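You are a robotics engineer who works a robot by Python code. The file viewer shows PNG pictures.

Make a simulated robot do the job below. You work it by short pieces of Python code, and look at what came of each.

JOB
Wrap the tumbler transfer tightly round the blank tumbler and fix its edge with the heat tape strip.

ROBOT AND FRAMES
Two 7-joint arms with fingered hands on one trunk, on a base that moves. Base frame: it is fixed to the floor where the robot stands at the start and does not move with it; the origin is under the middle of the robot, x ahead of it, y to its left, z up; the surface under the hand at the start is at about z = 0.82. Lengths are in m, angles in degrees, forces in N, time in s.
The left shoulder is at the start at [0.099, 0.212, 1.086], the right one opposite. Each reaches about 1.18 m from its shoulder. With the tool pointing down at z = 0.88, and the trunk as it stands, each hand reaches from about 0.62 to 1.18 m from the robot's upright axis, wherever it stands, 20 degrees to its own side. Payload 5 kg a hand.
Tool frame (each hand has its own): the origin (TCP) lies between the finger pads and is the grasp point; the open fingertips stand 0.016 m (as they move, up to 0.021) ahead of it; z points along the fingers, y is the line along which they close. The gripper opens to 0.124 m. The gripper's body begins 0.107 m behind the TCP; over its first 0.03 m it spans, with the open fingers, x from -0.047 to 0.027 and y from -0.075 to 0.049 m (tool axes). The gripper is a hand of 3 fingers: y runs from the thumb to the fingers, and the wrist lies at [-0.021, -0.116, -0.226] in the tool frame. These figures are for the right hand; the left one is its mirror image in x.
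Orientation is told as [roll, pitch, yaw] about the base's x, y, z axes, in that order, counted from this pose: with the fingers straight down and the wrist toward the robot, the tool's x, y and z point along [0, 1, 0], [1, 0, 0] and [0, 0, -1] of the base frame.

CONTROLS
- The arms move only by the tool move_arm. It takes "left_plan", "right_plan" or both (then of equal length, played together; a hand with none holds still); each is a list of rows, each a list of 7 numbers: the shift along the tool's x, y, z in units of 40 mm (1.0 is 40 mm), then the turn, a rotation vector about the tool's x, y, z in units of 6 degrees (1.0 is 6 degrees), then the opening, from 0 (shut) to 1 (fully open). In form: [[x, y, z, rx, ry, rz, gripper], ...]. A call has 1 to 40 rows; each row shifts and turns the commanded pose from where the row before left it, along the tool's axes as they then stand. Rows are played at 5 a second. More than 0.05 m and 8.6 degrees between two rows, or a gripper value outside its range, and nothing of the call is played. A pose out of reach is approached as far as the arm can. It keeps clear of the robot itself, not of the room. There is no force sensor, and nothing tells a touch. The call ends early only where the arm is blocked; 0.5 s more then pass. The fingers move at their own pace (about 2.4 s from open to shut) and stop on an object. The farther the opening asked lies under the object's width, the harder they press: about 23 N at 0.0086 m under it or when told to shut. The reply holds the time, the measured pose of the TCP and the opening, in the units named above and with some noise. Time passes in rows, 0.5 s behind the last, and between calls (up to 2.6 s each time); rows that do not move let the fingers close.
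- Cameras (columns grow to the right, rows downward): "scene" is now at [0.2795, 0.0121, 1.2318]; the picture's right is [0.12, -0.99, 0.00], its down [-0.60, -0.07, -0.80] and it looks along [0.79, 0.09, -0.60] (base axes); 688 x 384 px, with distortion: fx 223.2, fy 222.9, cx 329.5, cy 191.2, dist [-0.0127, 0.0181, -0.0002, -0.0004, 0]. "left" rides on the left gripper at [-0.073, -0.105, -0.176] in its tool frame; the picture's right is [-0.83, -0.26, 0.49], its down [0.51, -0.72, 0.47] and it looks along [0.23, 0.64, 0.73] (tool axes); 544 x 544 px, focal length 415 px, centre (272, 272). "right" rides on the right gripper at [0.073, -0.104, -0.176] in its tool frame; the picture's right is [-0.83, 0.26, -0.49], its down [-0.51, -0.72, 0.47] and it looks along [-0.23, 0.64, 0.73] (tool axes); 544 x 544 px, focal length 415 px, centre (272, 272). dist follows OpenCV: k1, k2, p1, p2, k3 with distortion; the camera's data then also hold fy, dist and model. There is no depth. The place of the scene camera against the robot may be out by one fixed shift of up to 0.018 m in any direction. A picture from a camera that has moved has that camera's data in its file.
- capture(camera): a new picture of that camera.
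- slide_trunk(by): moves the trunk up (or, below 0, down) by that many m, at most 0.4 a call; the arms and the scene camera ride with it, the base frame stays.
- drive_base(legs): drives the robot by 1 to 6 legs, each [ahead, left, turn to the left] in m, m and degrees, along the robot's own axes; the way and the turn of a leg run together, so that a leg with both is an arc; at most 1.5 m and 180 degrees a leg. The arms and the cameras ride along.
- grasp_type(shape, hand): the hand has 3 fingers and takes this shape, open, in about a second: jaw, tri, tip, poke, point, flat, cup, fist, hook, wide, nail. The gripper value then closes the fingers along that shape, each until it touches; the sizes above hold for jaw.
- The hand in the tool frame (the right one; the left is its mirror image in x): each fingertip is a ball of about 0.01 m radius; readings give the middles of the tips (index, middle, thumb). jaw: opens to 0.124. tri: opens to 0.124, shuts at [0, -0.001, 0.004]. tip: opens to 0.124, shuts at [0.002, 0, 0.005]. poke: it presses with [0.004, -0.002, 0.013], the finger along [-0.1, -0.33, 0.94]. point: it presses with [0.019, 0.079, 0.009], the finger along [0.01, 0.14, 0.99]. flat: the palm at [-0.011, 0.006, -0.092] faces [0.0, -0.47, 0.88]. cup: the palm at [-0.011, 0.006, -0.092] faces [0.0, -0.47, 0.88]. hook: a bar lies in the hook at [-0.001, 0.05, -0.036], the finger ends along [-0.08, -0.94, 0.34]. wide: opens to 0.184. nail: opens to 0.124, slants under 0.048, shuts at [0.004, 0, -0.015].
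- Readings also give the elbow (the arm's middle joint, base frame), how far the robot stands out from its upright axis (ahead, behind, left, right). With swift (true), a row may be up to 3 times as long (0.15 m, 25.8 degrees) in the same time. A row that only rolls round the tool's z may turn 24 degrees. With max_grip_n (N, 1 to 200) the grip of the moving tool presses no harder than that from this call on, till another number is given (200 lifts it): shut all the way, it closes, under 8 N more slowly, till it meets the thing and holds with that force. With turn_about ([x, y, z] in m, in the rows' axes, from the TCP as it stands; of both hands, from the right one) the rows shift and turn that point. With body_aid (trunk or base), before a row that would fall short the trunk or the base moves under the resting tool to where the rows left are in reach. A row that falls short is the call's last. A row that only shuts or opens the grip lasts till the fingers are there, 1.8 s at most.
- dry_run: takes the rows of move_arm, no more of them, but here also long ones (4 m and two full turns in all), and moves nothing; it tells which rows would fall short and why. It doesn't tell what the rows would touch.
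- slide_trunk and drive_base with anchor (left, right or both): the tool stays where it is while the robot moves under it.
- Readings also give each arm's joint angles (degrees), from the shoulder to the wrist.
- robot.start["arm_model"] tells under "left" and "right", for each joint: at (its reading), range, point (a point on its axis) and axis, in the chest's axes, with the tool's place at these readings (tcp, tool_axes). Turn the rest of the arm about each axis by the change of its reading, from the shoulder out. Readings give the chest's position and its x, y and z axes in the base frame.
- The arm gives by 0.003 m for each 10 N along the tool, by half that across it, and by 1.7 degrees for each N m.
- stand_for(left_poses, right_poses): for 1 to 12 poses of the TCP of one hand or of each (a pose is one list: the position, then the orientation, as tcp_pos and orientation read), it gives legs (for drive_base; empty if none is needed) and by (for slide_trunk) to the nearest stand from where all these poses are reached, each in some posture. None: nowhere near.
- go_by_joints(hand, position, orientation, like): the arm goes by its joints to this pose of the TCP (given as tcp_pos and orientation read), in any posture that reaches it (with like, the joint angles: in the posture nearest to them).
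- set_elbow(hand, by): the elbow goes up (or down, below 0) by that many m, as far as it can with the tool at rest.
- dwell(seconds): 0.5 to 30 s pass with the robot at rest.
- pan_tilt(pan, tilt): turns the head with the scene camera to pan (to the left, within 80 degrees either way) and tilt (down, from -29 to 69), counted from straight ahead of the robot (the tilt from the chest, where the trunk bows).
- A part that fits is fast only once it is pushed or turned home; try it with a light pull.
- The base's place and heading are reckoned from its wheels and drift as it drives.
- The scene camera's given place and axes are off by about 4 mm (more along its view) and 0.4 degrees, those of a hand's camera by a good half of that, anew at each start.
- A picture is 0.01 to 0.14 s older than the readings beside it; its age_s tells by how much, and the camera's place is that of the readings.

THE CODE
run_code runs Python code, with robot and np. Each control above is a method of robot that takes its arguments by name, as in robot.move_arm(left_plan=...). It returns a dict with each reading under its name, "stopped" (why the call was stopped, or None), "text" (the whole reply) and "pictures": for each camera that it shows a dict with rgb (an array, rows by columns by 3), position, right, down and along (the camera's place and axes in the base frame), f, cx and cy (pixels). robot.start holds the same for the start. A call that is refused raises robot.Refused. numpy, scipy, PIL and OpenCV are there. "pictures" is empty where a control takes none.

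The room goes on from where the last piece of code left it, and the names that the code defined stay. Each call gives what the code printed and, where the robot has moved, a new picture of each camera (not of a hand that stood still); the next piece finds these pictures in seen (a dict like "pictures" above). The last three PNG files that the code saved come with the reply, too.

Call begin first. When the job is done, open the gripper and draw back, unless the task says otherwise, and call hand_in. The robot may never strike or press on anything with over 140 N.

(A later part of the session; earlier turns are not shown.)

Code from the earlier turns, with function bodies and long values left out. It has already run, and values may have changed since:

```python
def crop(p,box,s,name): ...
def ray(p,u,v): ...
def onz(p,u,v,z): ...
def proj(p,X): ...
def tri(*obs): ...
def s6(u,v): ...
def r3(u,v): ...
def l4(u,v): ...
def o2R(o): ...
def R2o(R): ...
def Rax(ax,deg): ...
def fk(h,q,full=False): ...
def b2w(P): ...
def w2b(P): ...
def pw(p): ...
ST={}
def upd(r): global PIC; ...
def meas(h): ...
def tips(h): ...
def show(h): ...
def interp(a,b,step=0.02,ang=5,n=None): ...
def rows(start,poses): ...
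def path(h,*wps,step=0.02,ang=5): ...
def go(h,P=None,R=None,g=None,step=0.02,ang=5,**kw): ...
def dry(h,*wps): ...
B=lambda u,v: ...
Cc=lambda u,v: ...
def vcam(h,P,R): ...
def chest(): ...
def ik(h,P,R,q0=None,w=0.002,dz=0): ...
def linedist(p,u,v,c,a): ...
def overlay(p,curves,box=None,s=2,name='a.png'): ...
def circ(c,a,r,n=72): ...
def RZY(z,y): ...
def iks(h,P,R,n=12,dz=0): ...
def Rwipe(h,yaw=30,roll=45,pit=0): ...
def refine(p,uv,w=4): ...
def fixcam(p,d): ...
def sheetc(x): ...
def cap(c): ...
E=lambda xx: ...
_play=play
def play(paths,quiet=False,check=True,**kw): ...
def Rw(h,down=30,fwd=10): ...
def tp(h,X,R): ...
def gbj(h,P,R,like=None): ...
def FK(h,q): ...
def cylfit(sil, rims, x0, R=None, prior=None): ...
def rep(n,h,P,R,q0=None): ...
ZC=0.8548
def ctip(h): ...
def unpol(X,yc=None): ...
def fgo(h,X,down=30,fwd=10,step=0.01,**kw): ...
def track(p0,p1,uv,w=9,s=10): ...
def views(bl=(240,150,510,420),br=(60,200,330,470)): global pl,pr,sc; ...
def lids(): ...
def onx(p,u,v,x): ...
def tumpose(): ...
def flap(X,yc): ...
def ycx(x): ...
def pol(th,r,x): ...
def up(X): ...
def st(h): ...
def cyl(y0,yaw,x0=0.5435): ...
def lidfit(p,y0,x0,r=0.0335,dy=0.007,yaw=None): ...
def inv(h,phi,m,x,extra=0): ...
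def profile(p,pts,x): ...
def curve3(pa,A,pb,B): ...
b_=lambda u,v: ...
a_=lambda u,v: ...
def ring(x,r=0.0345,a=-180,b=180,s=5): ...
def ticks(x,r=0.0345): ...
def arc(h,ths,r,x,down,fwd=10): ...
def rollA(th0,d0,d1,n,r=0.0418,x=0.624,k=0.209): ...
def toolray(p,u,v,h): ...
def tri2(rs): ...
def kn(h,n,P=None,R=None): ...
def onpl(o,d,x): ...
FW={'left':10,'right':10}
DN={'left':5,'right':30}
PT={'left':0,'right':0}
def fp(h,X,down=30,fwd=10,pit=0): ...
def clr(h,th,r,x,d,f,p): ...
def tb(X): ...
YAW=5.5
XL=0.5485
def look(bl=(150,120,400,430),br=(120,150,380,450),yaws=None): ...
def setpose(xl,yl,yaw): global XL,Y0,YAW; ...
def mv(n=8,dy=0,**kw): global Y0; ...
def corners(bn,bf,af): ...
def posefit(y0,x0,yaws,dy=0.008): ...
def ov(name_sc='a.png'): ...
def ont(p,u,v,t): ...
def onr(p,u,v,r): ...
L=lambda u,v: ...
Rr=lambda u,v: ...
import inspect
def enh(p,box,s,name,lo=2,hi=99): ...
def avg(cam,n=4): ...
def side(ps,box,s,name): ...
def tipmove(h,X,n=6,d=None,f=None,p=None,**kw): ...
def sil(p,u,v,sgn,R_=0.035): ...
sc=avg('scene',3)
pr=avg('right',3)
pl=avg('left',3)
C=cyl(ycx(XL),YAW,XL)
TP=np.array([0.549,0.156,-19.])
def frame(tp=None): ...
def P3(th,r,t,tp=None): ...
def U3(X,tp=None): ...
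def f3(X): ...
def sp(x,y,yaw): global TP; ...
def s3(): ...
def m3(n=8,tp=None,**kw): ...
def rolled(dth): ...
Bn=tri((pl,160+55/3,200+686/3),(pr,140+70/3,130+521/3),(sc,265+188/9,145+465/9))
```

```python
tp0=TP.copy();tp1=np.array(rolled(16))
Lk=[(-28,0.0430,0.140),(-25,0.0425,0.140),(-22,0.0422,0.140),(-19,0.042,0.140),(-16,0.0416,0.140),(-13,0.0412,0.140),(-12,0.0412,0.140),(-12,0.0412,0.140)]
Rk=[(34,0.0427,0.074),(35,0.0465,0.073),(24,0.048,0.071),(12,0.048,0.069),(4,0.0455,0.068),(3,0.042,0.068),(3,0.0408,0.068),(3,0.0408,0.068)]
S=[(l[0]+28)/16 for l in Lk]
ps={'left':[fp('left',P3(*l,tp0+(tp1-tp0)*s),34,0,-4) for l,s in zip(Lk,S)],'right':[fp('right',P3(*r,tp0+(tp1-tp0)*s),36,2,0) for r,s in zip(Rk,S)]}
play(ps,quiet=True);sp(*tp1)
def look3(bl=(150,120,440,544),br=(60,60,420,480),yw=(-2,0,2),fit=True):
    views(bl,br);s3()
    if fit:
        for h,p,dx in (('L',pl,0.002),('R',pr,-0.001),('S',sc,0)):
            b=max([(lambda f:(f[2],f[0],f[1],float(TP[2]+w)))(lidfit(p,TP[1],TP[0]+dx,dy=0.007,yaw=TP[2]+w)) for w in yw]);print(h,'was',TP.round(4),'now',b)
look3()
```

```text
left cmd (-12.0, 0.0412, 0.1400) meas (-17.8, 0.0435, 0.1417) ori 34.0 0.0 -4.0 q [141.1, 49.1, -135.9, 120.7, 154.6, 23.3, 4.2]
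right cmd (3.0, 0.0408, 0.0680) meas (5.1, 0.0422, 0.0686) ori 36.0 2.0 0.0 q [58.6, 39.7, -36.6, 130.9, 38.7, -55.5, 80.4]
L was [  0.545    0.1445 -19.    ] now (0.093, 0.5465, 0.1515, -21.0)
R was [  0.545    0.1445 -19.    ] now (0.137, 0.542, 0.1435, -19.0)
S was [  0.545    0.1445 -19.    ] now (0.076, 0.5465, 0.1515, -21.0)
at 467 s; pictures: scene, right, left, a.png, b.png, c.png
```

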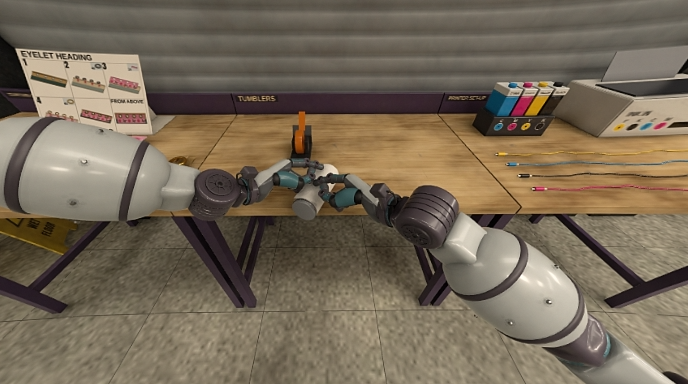

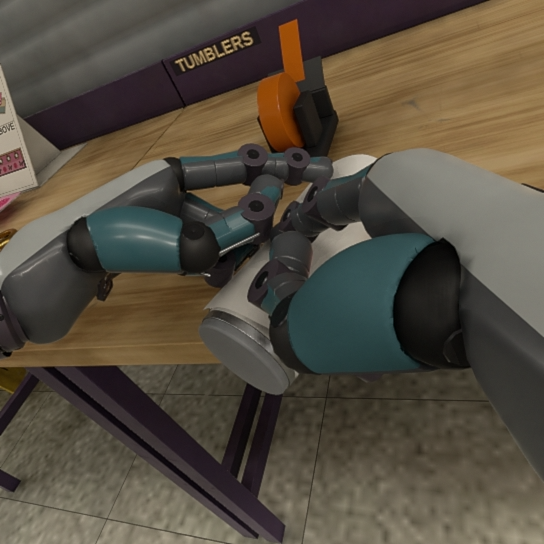

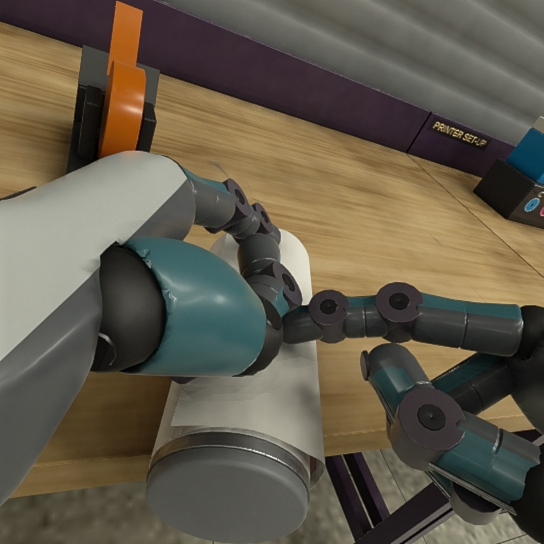

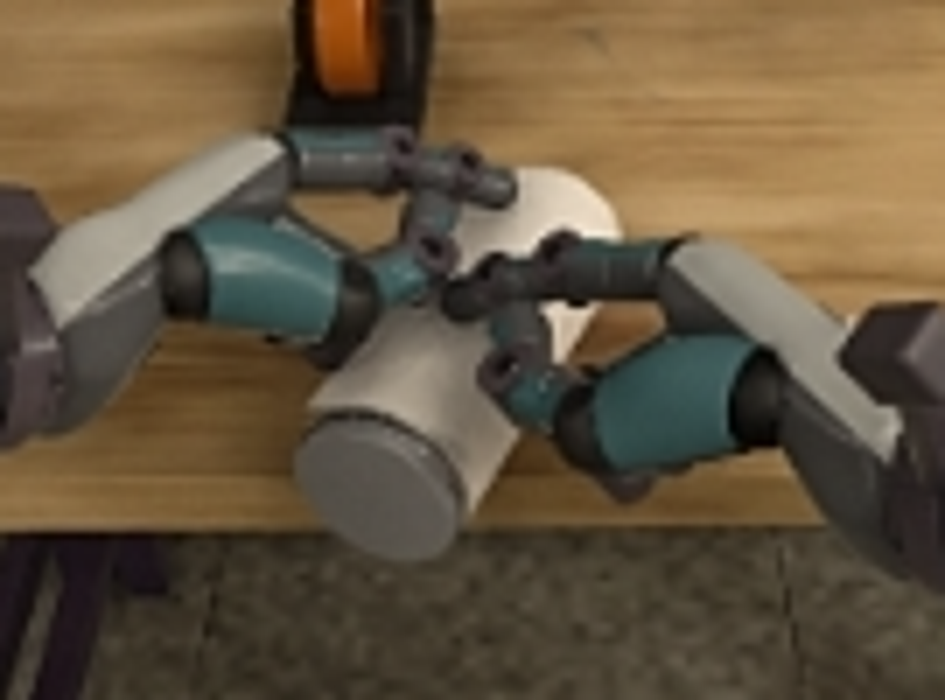

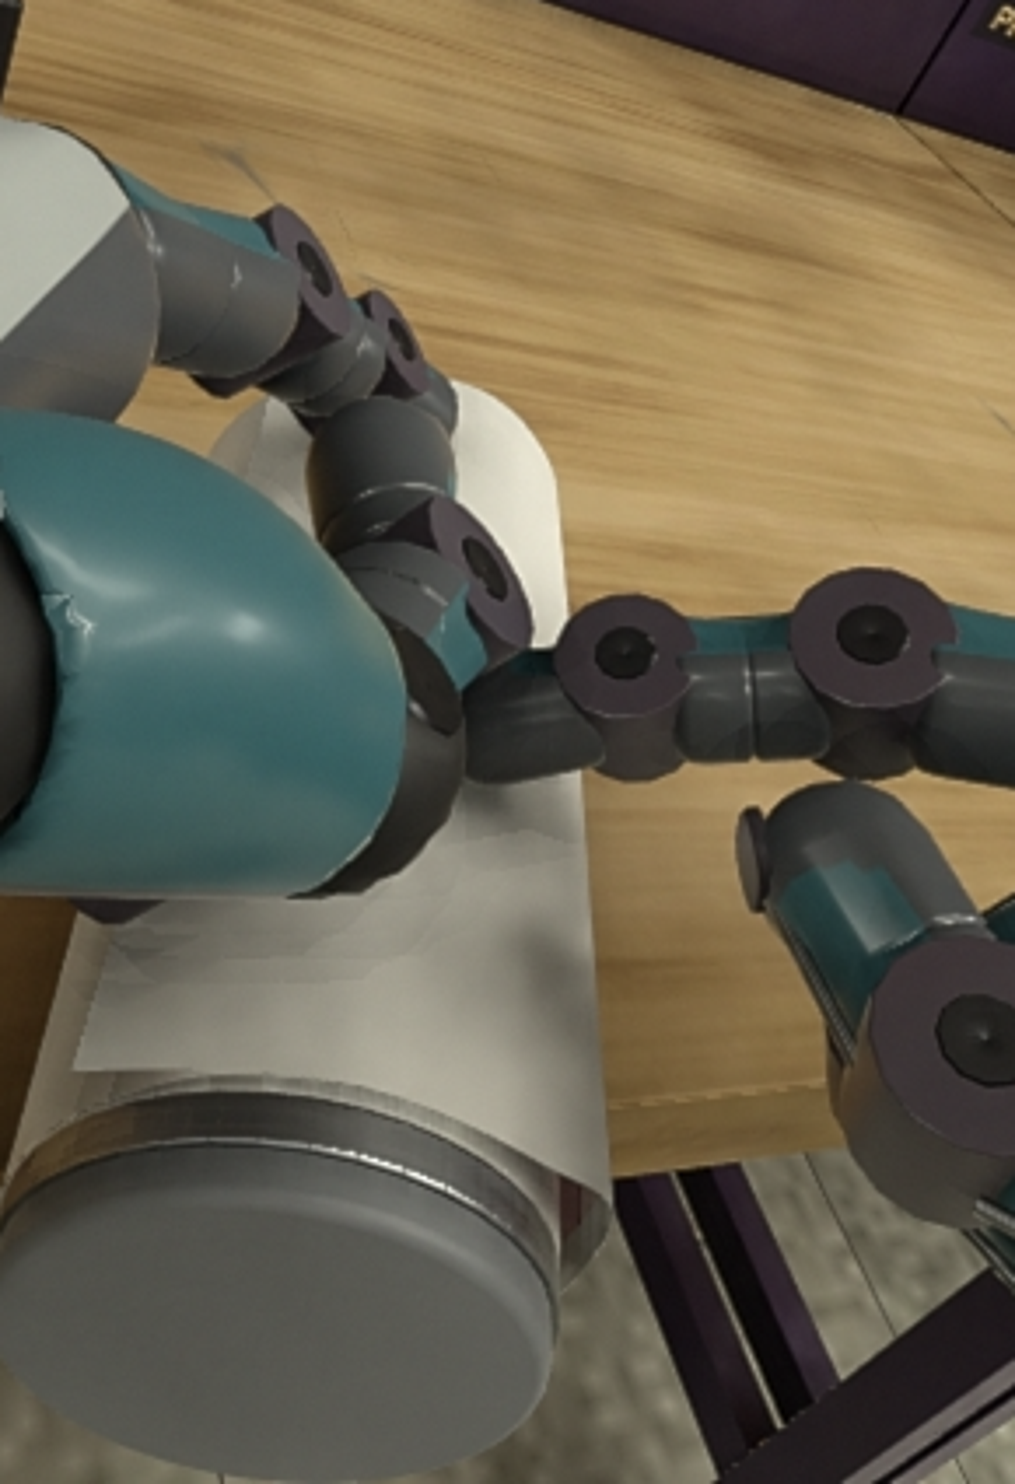

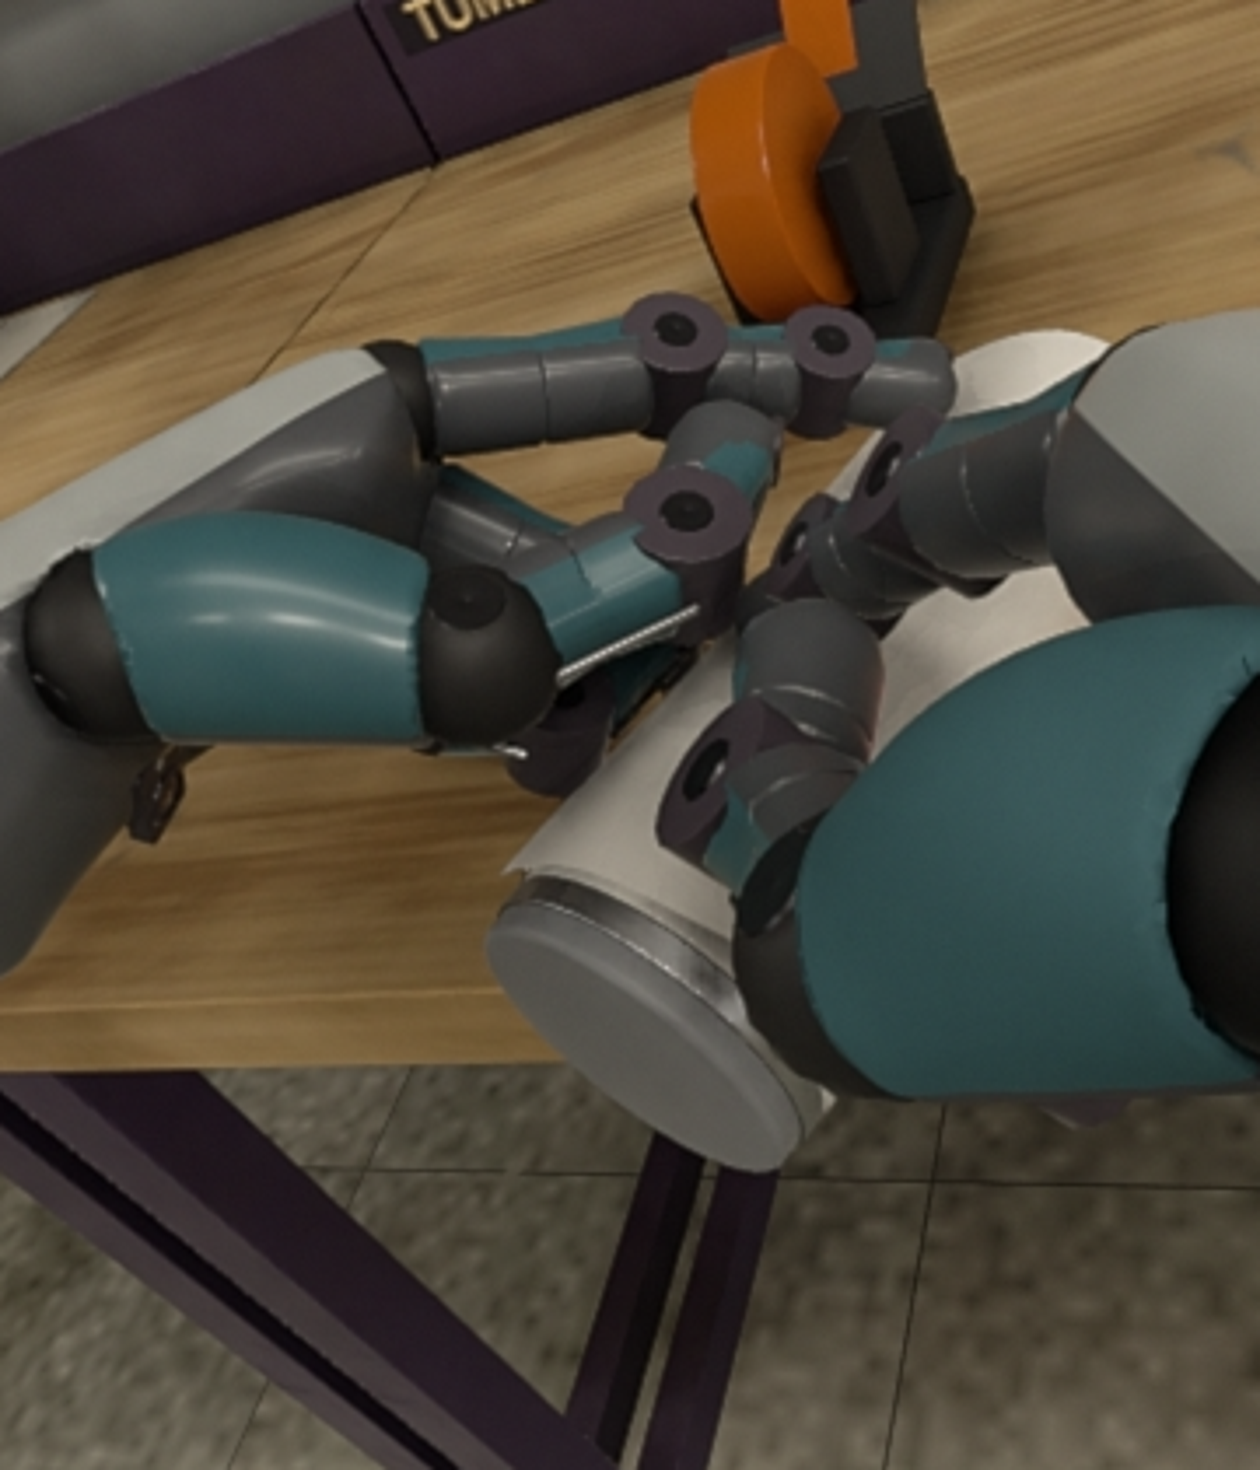

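```python
def tang(p,u,v,sgn,yaw,R_=0.035):
    c,a,s=frame([0,0,yaw]);o,d=ray(p,u,v);n=np.cross(d,a);n/=np.linalg.norm(n)
    if (n@s)*sgn<0:n=-n
    k=(n@(o-c)-R_)/(n@s);C=c+k*s
    A=np.stack([d,-a],1);ss=np.linalg.lstsq(A,C-o,rcond=None)[0];return (C+ss[1]*a)[:2].round(4)
for u,v in [(555,480),(583,800),(600,1050)]: print('L right',tang(pl,150+u/3.5,120+v/3.5,1,-21))
for u,v in [(75,920),(15,1160)]: print('L left',tang(pl,150+u/3.5,120+v/3.5,-1,-21))
for u,v in [(620,230),(565,360),(475,505)]: print('S right',tang(sc,250+u/7,140+v/7,1,-21))
o=posefit(0.150,0.546,np.arange(-25,-17,1.))
sp(0.546,0.151,-21.5)
def ov3(bs=(265,145,355,230),bl=(140,200,360,544),br=(160,130,420,410)):
    C=cyl(ycx(XL),YAW,XL);overlay(sc,C,bs,9,'a.png');overlay(pl,C,bl,3,'b.png');overlay(pr,C,br,3,'c.png')
ov3();s3()
```

```text
L right [0.7188 0.0826]
L right [0.6287 0.1147]
L right [0.5841 0.1314]
L left [0.5969 0.1347]
L left [0.5624 0.1463]
S right [0.737  0.0838]
S right [0.6473 0.1107]
S right [0.5657 0.146 ]
L (0.119, 0.5475, 0.1532, np.float64(-23.0)) R (0.139, 0.542, 0.1436, np.float64(-19.0))
left cmd (-11.6, 0.0411, 0.1410) meas (-17.4, 0.0434, 0.1425) ori 34.0 0.0 -4.0 q [141.1, 49.1, -135.9, 120.7, 154.6, 23.3, 4.2]
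right cmd (7.8, 0.0411, 0.0695) meas (9.7, 0.0427, 0.0702) ori 36.0 2.0 0.0 q [58.6, 39.7, -36.6, 130.9, 38.7, -55.5, 80.4]
at 467 s; pictures: a.png, b.png, c.png
```

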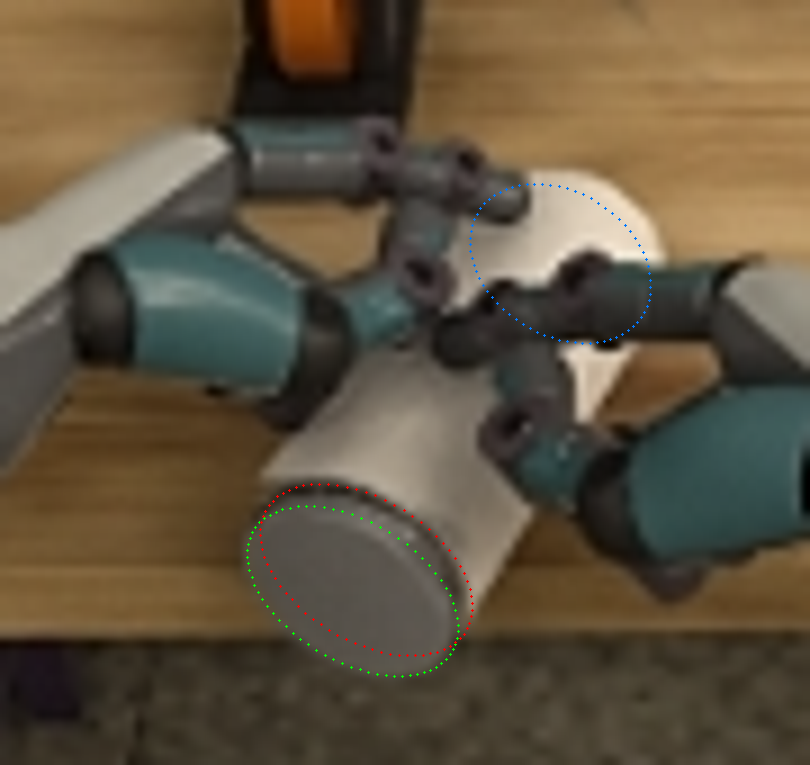

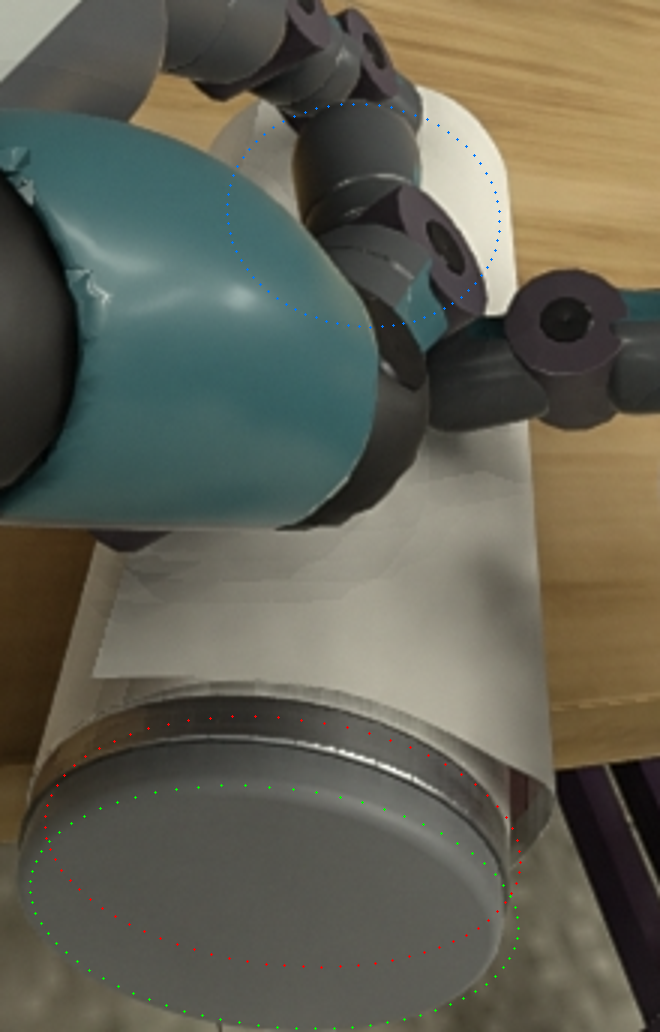

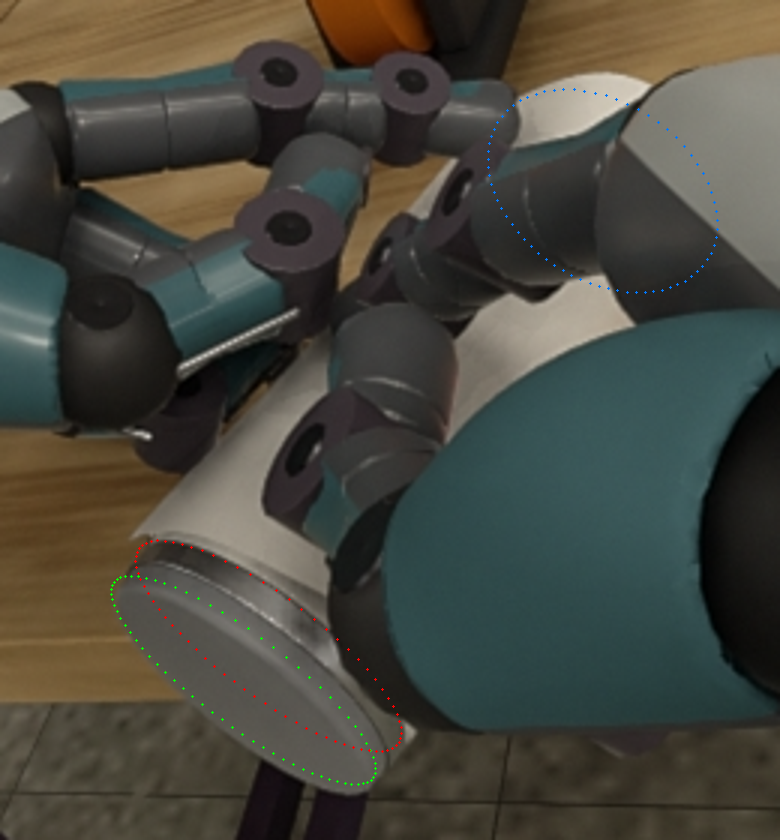

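```python
def tpabout(t,dx,dy,yaw):
    c,a,s=frame();m=c+a*t+[dx,dy,0];a2=frame([0,0,yaw])[1];c2=m-a2*t;return [c2[0],c2[1],yaw]
m3(2,left=(-11,0.0403,0.141),right=(7,0.0405,0.0695))
m3(14,tp=tpabout(0.105,0.02,0,-8),left=(-11,0.0403,0.141),right=(7,0.0405,0.0695))
look3()
```

```text
left cmd (-11.0, 0.0403, 0.1410) meas (-12.5, 0.0410, 0.1409) ori 34.0 0.0 -4.0 q [140.4, 49.2, -134.7, 117.7, 153.9, 20.1, 5.2]
right cmd (7.0, 0.0405, 0.0695) meas (7.1, 0.0414, 0.0681) ori 36.0 2.0 0.0 q [59.8, 39.9, -36.4, 128.3, 40.9, -54.1, 78.4]
L was [ 0.5597  0.1271 -8.    ] now (0.04, 0.5667, 0.1305, -6.0)
R was [ 0.5597  0.1271 -8.    ] now (0.092, 0.5542, 0.1321, -6.0)
S was [ 0.5597  0.1271 -8.    ] now (0.031, 0.5582, 0.1277, -10.0)
at 472 s; pictures: scene, right, left, a.png, b.png, c.png
```

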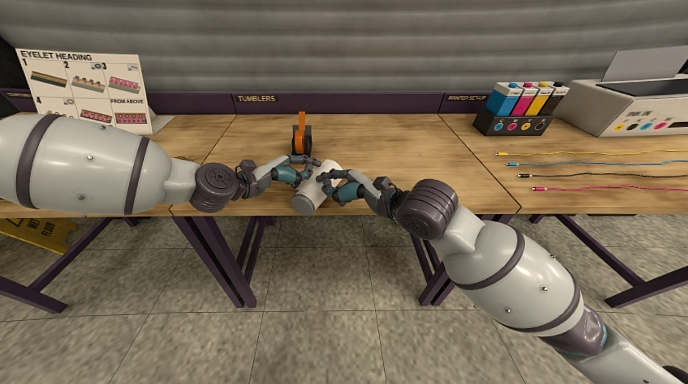

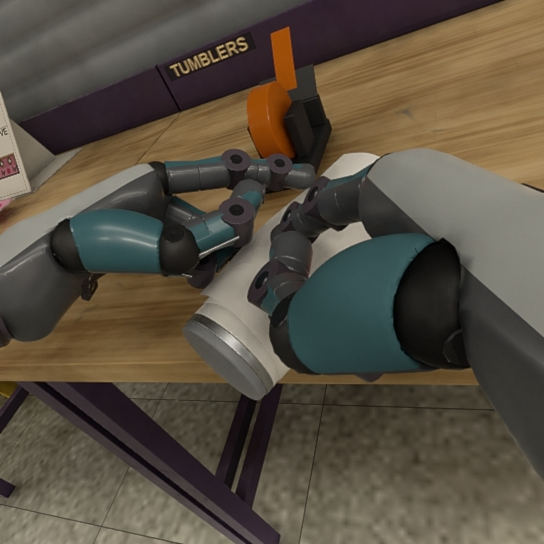

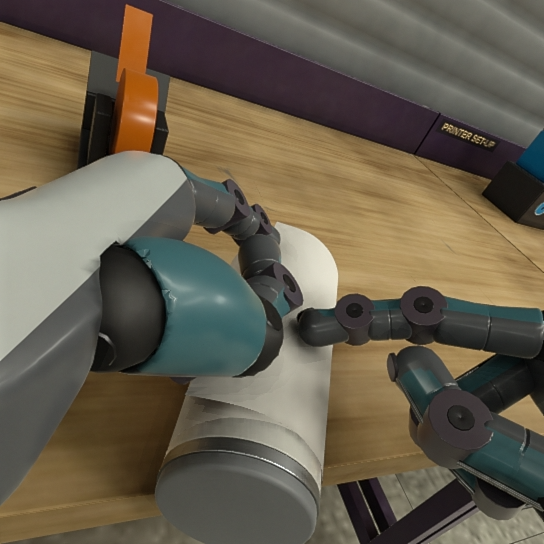

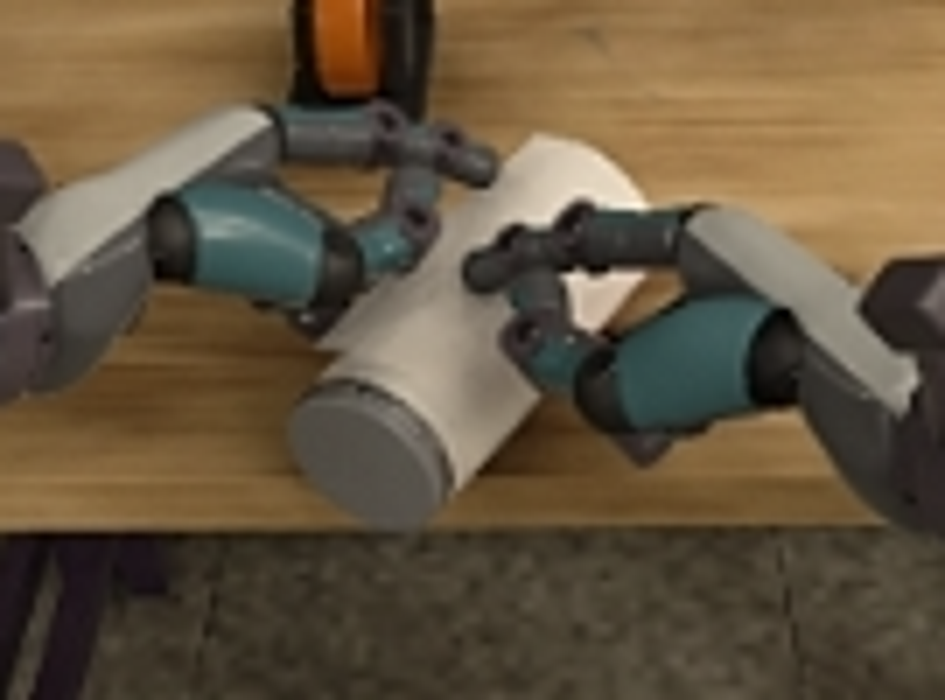

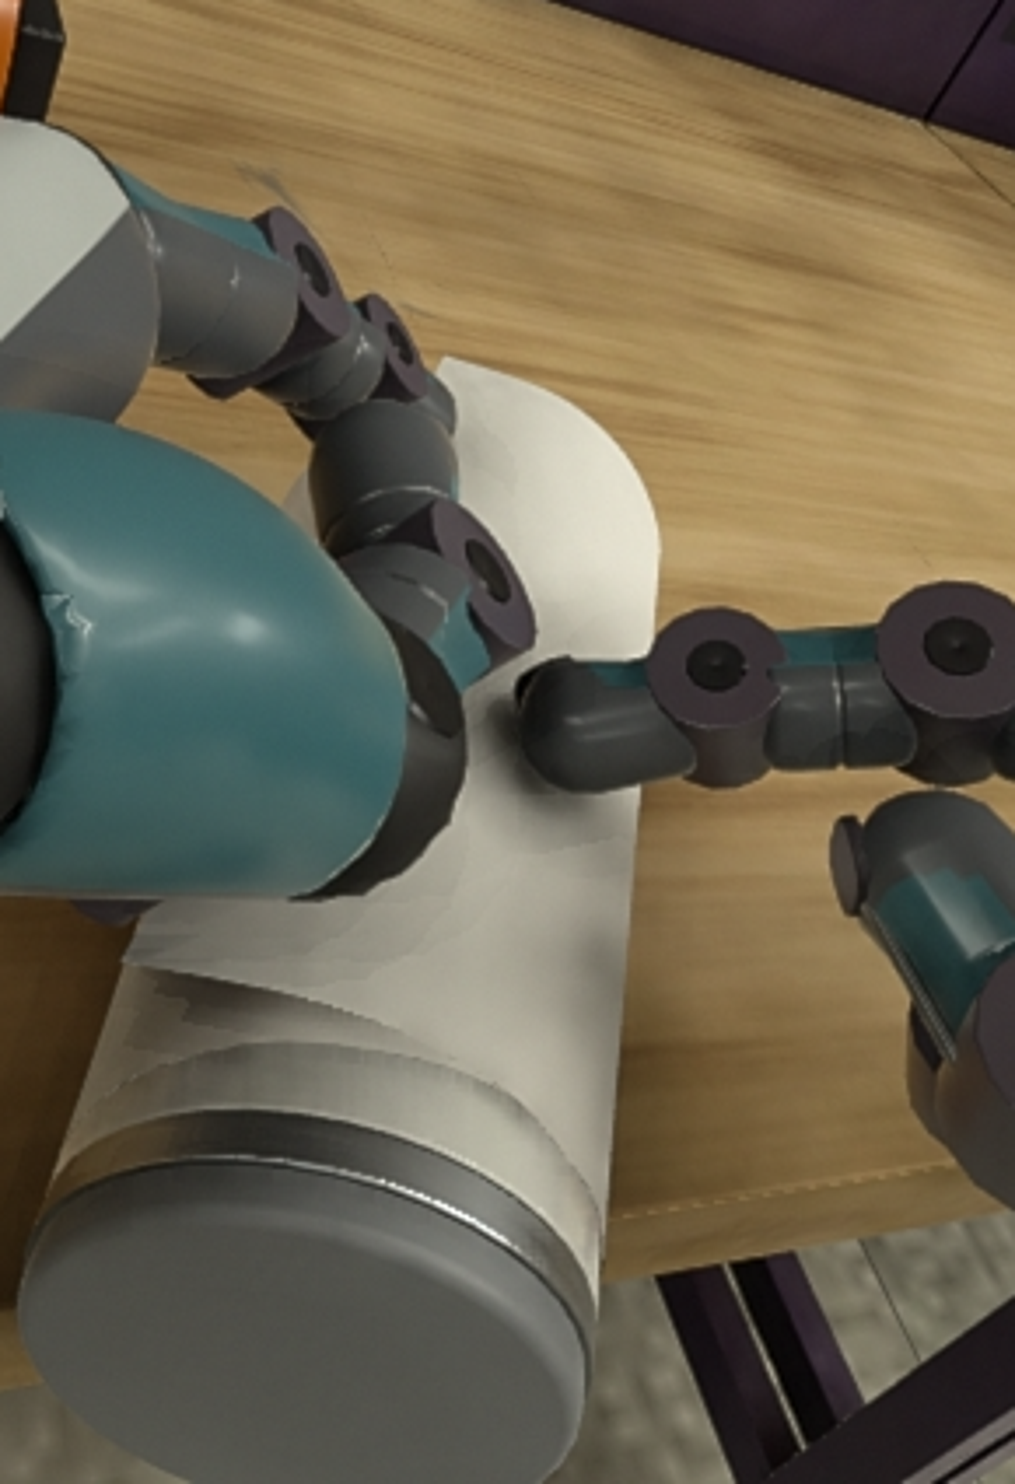

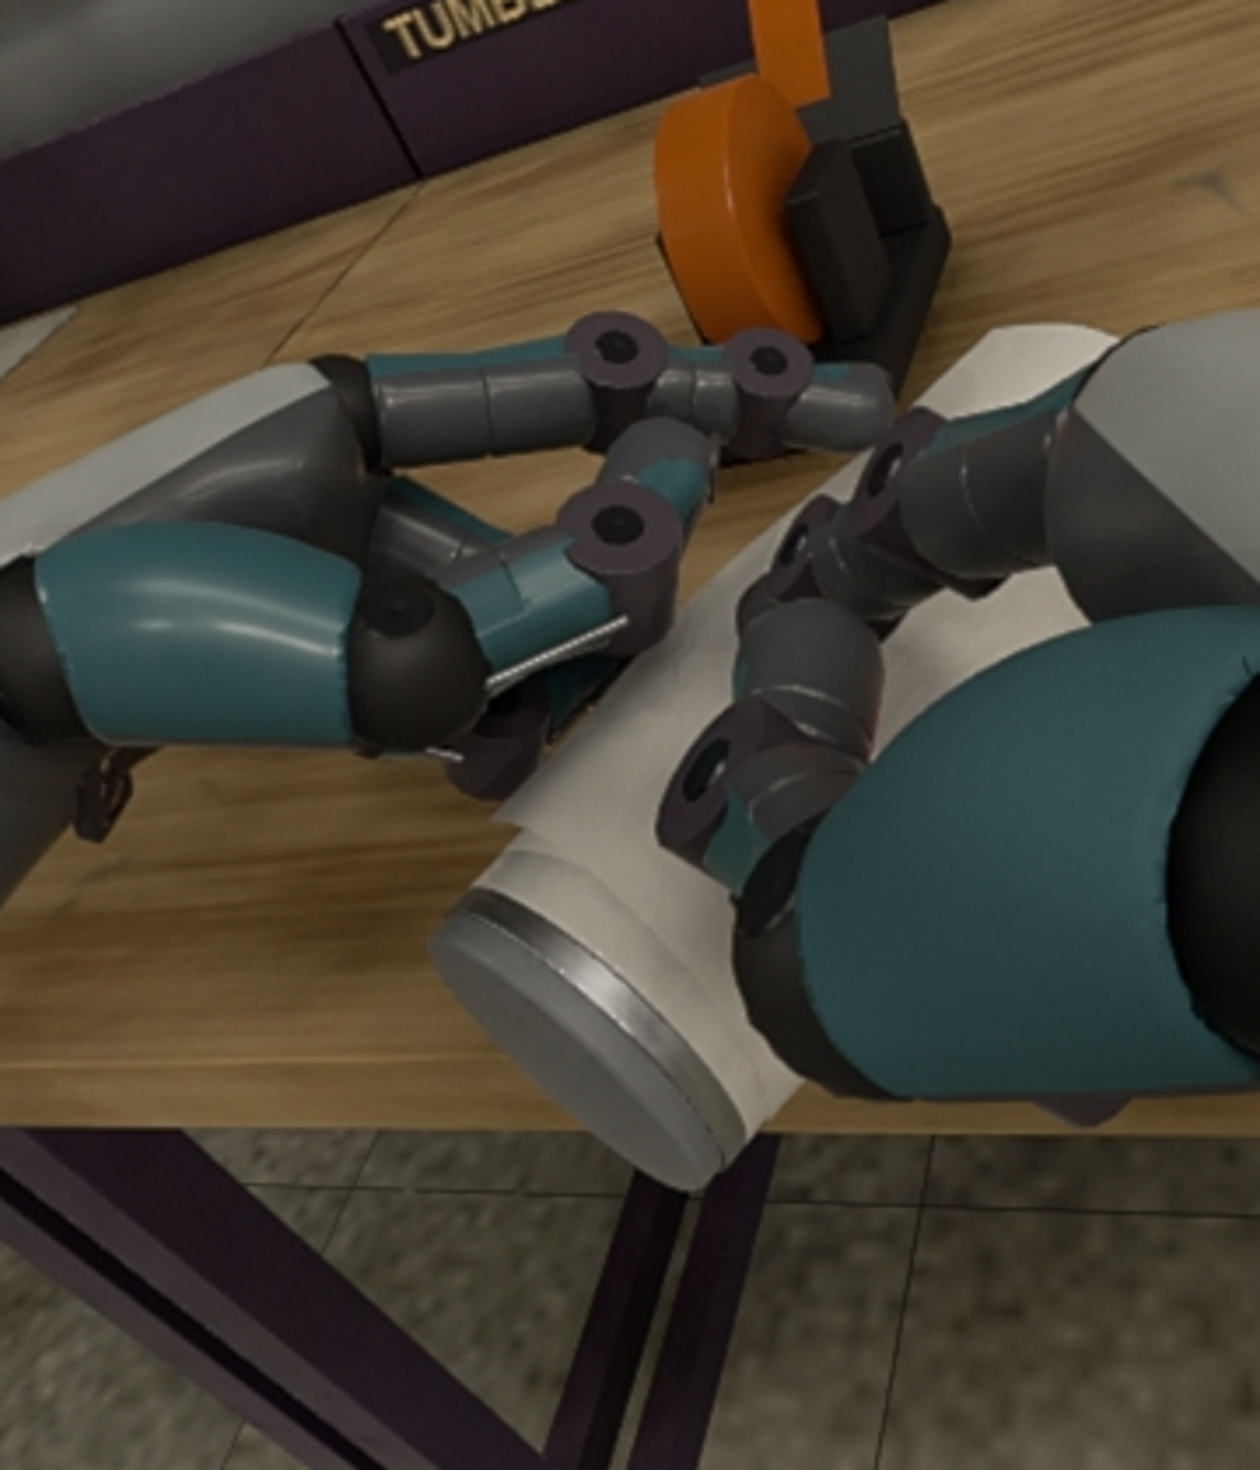

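```python
sc=avg('scene',3);pr=avg('right',3);pl=avg('left',3)
o=posefit(0.154,0.560,np.arange(-31,-20,1.))
print([lidfit(sc,0.154,0.560,dy=0.008,yaw=y) for y in (-23,-26,-29)])
for u,v in [(658,560),(637,820),(603,1220)]: print('L right',tang(pl,150+u/3.5,120+v/3.5,1,-26))
for u,v in [(120,980),(50,1190)]: print('L left',tang(pl,150+u/3.5,120+v/3.5,-1,-26))
for u,v in [(645,280),(540,400),(460,490)]: print('S right',tang(sc,250+u/7,140+v/7,1,-26))
sp(0.561,0.155,-26);ov3();s3()
```

```text
L (0.104, 0.5645, 0.1576, np.float64(-27.0)) R (0.104, 0.56, 0.156, np.float64(-27.0))
[(0.5605, 0.152, 0.057), (0.5615, 0.1568, 0.058), (0.562, 0.156, 0.055)]
L right [0.7166 0.0737]
L right [0.6482 0.1119]
L right [0.5852 0.1473]
L left [0.6041 0.1387]
L left [0.5757 0.1516]
S right [0.7046 0.0723]
S right [0.6278 0.1191]
S right [0.5781 0.15  ]
left cmd (-32.6, 0.0469, 0.1428) meas (-33.4, 0.0479, 0.1423) ori 34.0 0.0 -4.0 q [140.4, 49.2, -134.7, 117.7, 153.9, 20.1, 5.2]
right cmd (12.4, 0.0412, 0.0787) meas (12.9, 0.0421, 0.0774) ori 36.0 2.0 0.0 q [59.8, 39.9, -36.4, 128.3, 40.9, -54.1, 78.4]
at 472 s; pictures: a.png, b.png, c.png
```

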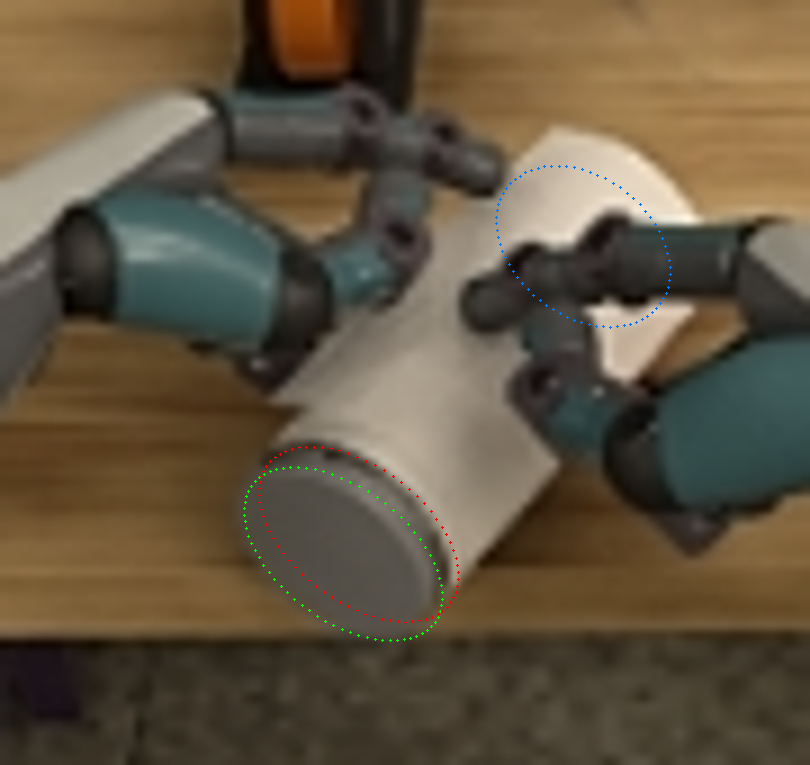

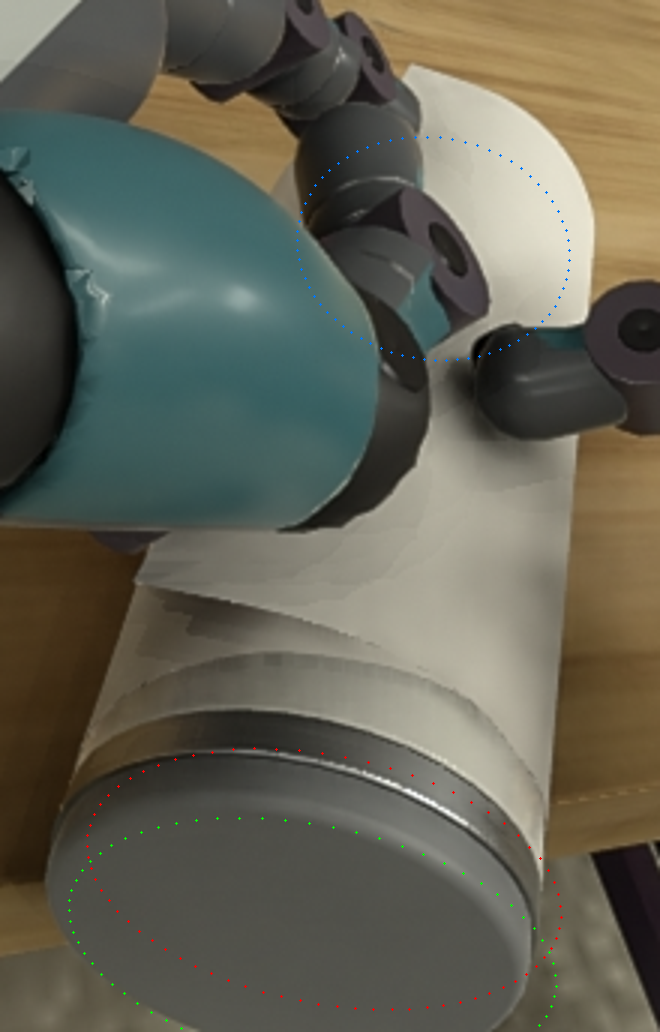

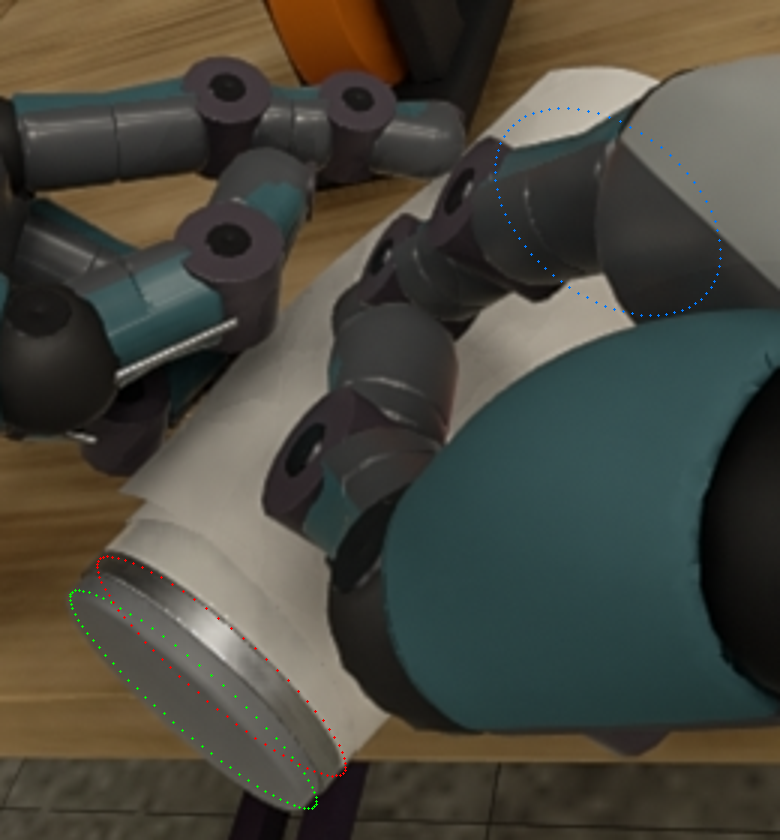

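```python
sp(0.562,0.156,-27)
print(ST['left_elbow'] if 'left_elbow' in ST else [k for k in ST])
for d,f,p in [(34,0,0),(34,-10,0),(40,5,0),(45,10,0),(30,10,0)]:
    w=fp('left',P3(-3,0.042,0.042),d,f,p)
    for q0 in ([42,46,-29,127,41,-22,98],[141,49,-135,120,154,20,4],[90,60,-80,130,100,-10,40]):
        q,e1,e2,pts=ik('left',w[0],w[1],q0);print(d,f,p,q,e1,e2,'elbow',pts[3].round(2))
```

```text
[0.531, 0.8364, 1.2197]
34 0 0 [ 58.  56. -37. 131.  51. -41.  80.] 0.0 0.0 elbow [0.14 0.69 0.9 ]
34 0 0 [ 148.   56. -144.  131.  158.   22.    1.] 0.0 0.0 elbow [0.26 0.69 1.24]
34 0 0 [ 71.  63. -53. 131.  46. -34.  91.] 0.0 0.0 elbow [0.16 0.72 0.96]
34 -10 0 [ 61.  56. -34. 126.  73. -46.  63.] 0.0 0.0 elbow [0.15 0.69 0.9 ]
34 -10 0 [ 150.   58. -142.  126.  156.    5.    5.] 0.0 0.0 elbow [0.25 0.69 1.24]
34 -10 0 [ 93.  67. -74. 126.  74. -27.  72.] 0.0 0.0 elbow [0.19 0.73 1.04]
40 5 0 [ 58.  54. -37. 134.  39. -50.  85.] 0.0 0.0 elbow [0.15 0.68 0.88]
40 5 0 [ 149.   53. -145.  134.  162.   32.   -5.] 2.0 2.3 elbow [0.28 0.67 1.25]
40 5 0 [ 70.  60. -51. 134.  35. -44.  96.] 0.0 0.0 elbow [0.17 0.7  0.95]
45 10 0 [ 57.  50. -37. 137.  29. -57.  87.] 0.0 0.0 elbow [0.15 0.66 0.86]
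45 10 0 [ 147.   51. -145.  136.  162.   42.   -9.] 4.2 4.8 elbow [0.29 0.66 1.24]
45 10 0 [ 69.  58. -51. 137.  26. -52.  98.] 0.0 0.0 elbow [0.18 0.69 0.93]
30 10 0 [ 48.  50. -32. 134.  30. -41.  91.] 0.0 0.0 elbow [0.11 0.66 0.84]
30 10 0 [ 138.   56. -138.  134.  154.   39.    1.] 0.0 0.0 elbow [0.28 0.69 1.19]
30 10 0 [ 47.  49. -30. 134.  30. -42.  89.] 0.0 0.0 elbow [0.1  0.65 0.83]
at 472 s; pictures: none, as the robot has not moved
```

```python
m3(5,left=(-25,0.085,0.125,34,-4,0))
r=robot.set_elbow(hand='left',by=-0.33);print(r['text'][:600])
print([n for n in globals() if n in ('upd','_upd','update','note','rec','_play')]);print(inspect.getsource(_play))
```

```text
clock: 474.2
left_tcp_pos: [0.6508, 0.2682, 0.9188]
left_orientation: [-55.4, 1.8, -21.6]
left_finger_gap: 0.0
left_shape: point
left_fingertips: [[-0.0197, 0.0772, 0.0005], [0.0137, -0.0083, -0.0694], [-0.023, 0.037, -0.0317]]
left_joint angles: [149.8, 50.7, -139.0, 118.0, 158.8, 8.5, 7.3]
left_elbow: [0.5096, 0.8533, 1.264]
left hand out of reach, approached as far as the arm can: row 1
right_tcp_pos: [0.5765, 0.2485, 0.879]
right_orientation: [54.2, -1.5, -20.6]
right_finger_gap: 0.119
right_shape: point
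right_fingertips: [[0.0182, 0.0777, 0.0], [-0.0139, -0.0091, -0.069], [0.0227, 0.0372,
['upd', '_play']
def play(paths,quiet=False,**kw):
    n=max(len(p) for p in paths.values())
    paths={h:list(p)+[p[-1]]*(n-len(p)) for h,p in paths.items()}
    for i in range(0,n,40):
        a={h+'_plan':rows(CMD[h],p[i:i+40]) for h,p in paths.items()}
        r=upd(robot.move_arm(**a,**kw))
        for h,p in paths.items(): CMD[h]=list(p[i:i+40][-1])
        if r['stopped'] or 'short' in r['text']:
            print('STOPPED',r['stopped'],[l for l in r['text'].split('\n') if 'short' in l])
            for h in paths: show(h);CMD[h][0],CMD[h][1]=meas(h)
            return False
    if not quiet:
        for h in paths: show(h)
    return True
at 474 s; pictures: scene, left
```

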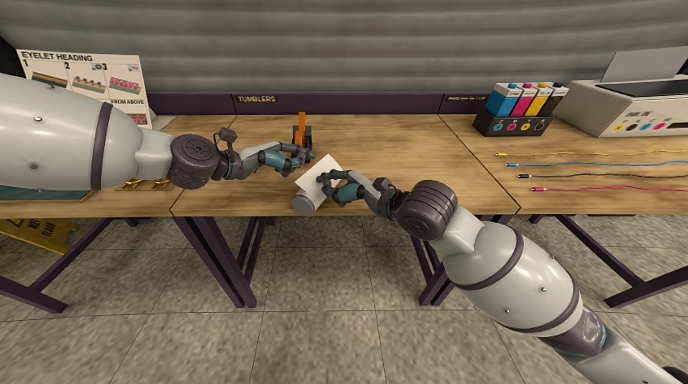

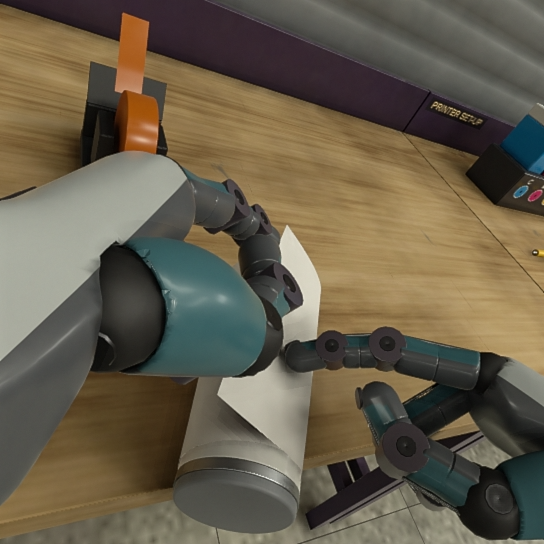

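```python
upd(r);look3((150,200,440,544),(100,60,440,440))
```

```text
left cmd (-25.0, 0.0850, 0.1250) meas (-25.0, 0.0855, 0.1258) ori 34.0 -4.0 0.0 q [149.8, 50.7, -139.0, 118.0, 158.8, 8.5, 7.3]
right cmd (12.3, 0.0412, 0.0784) meas (12.9, 0.0421, 0.0778) ori 36.0 2.0 0.0 q [59.5, 39.9, -36.5, 128.2, 40.8, -53.9, 78.4]
L was [  0.562   0.156 -27.   ] now (0.176, 0.564, 0.1574, -27.0)
R was [  0.562   0.156 -27.   ] now (0.108, 0.561, 0.1558, -25.0)
S was [  0.562   0.156 -27.   ] now (0.055, 0.5625, 0.157, -25.0)
at 475 s; pictures: a.png, b.png, c.png
```

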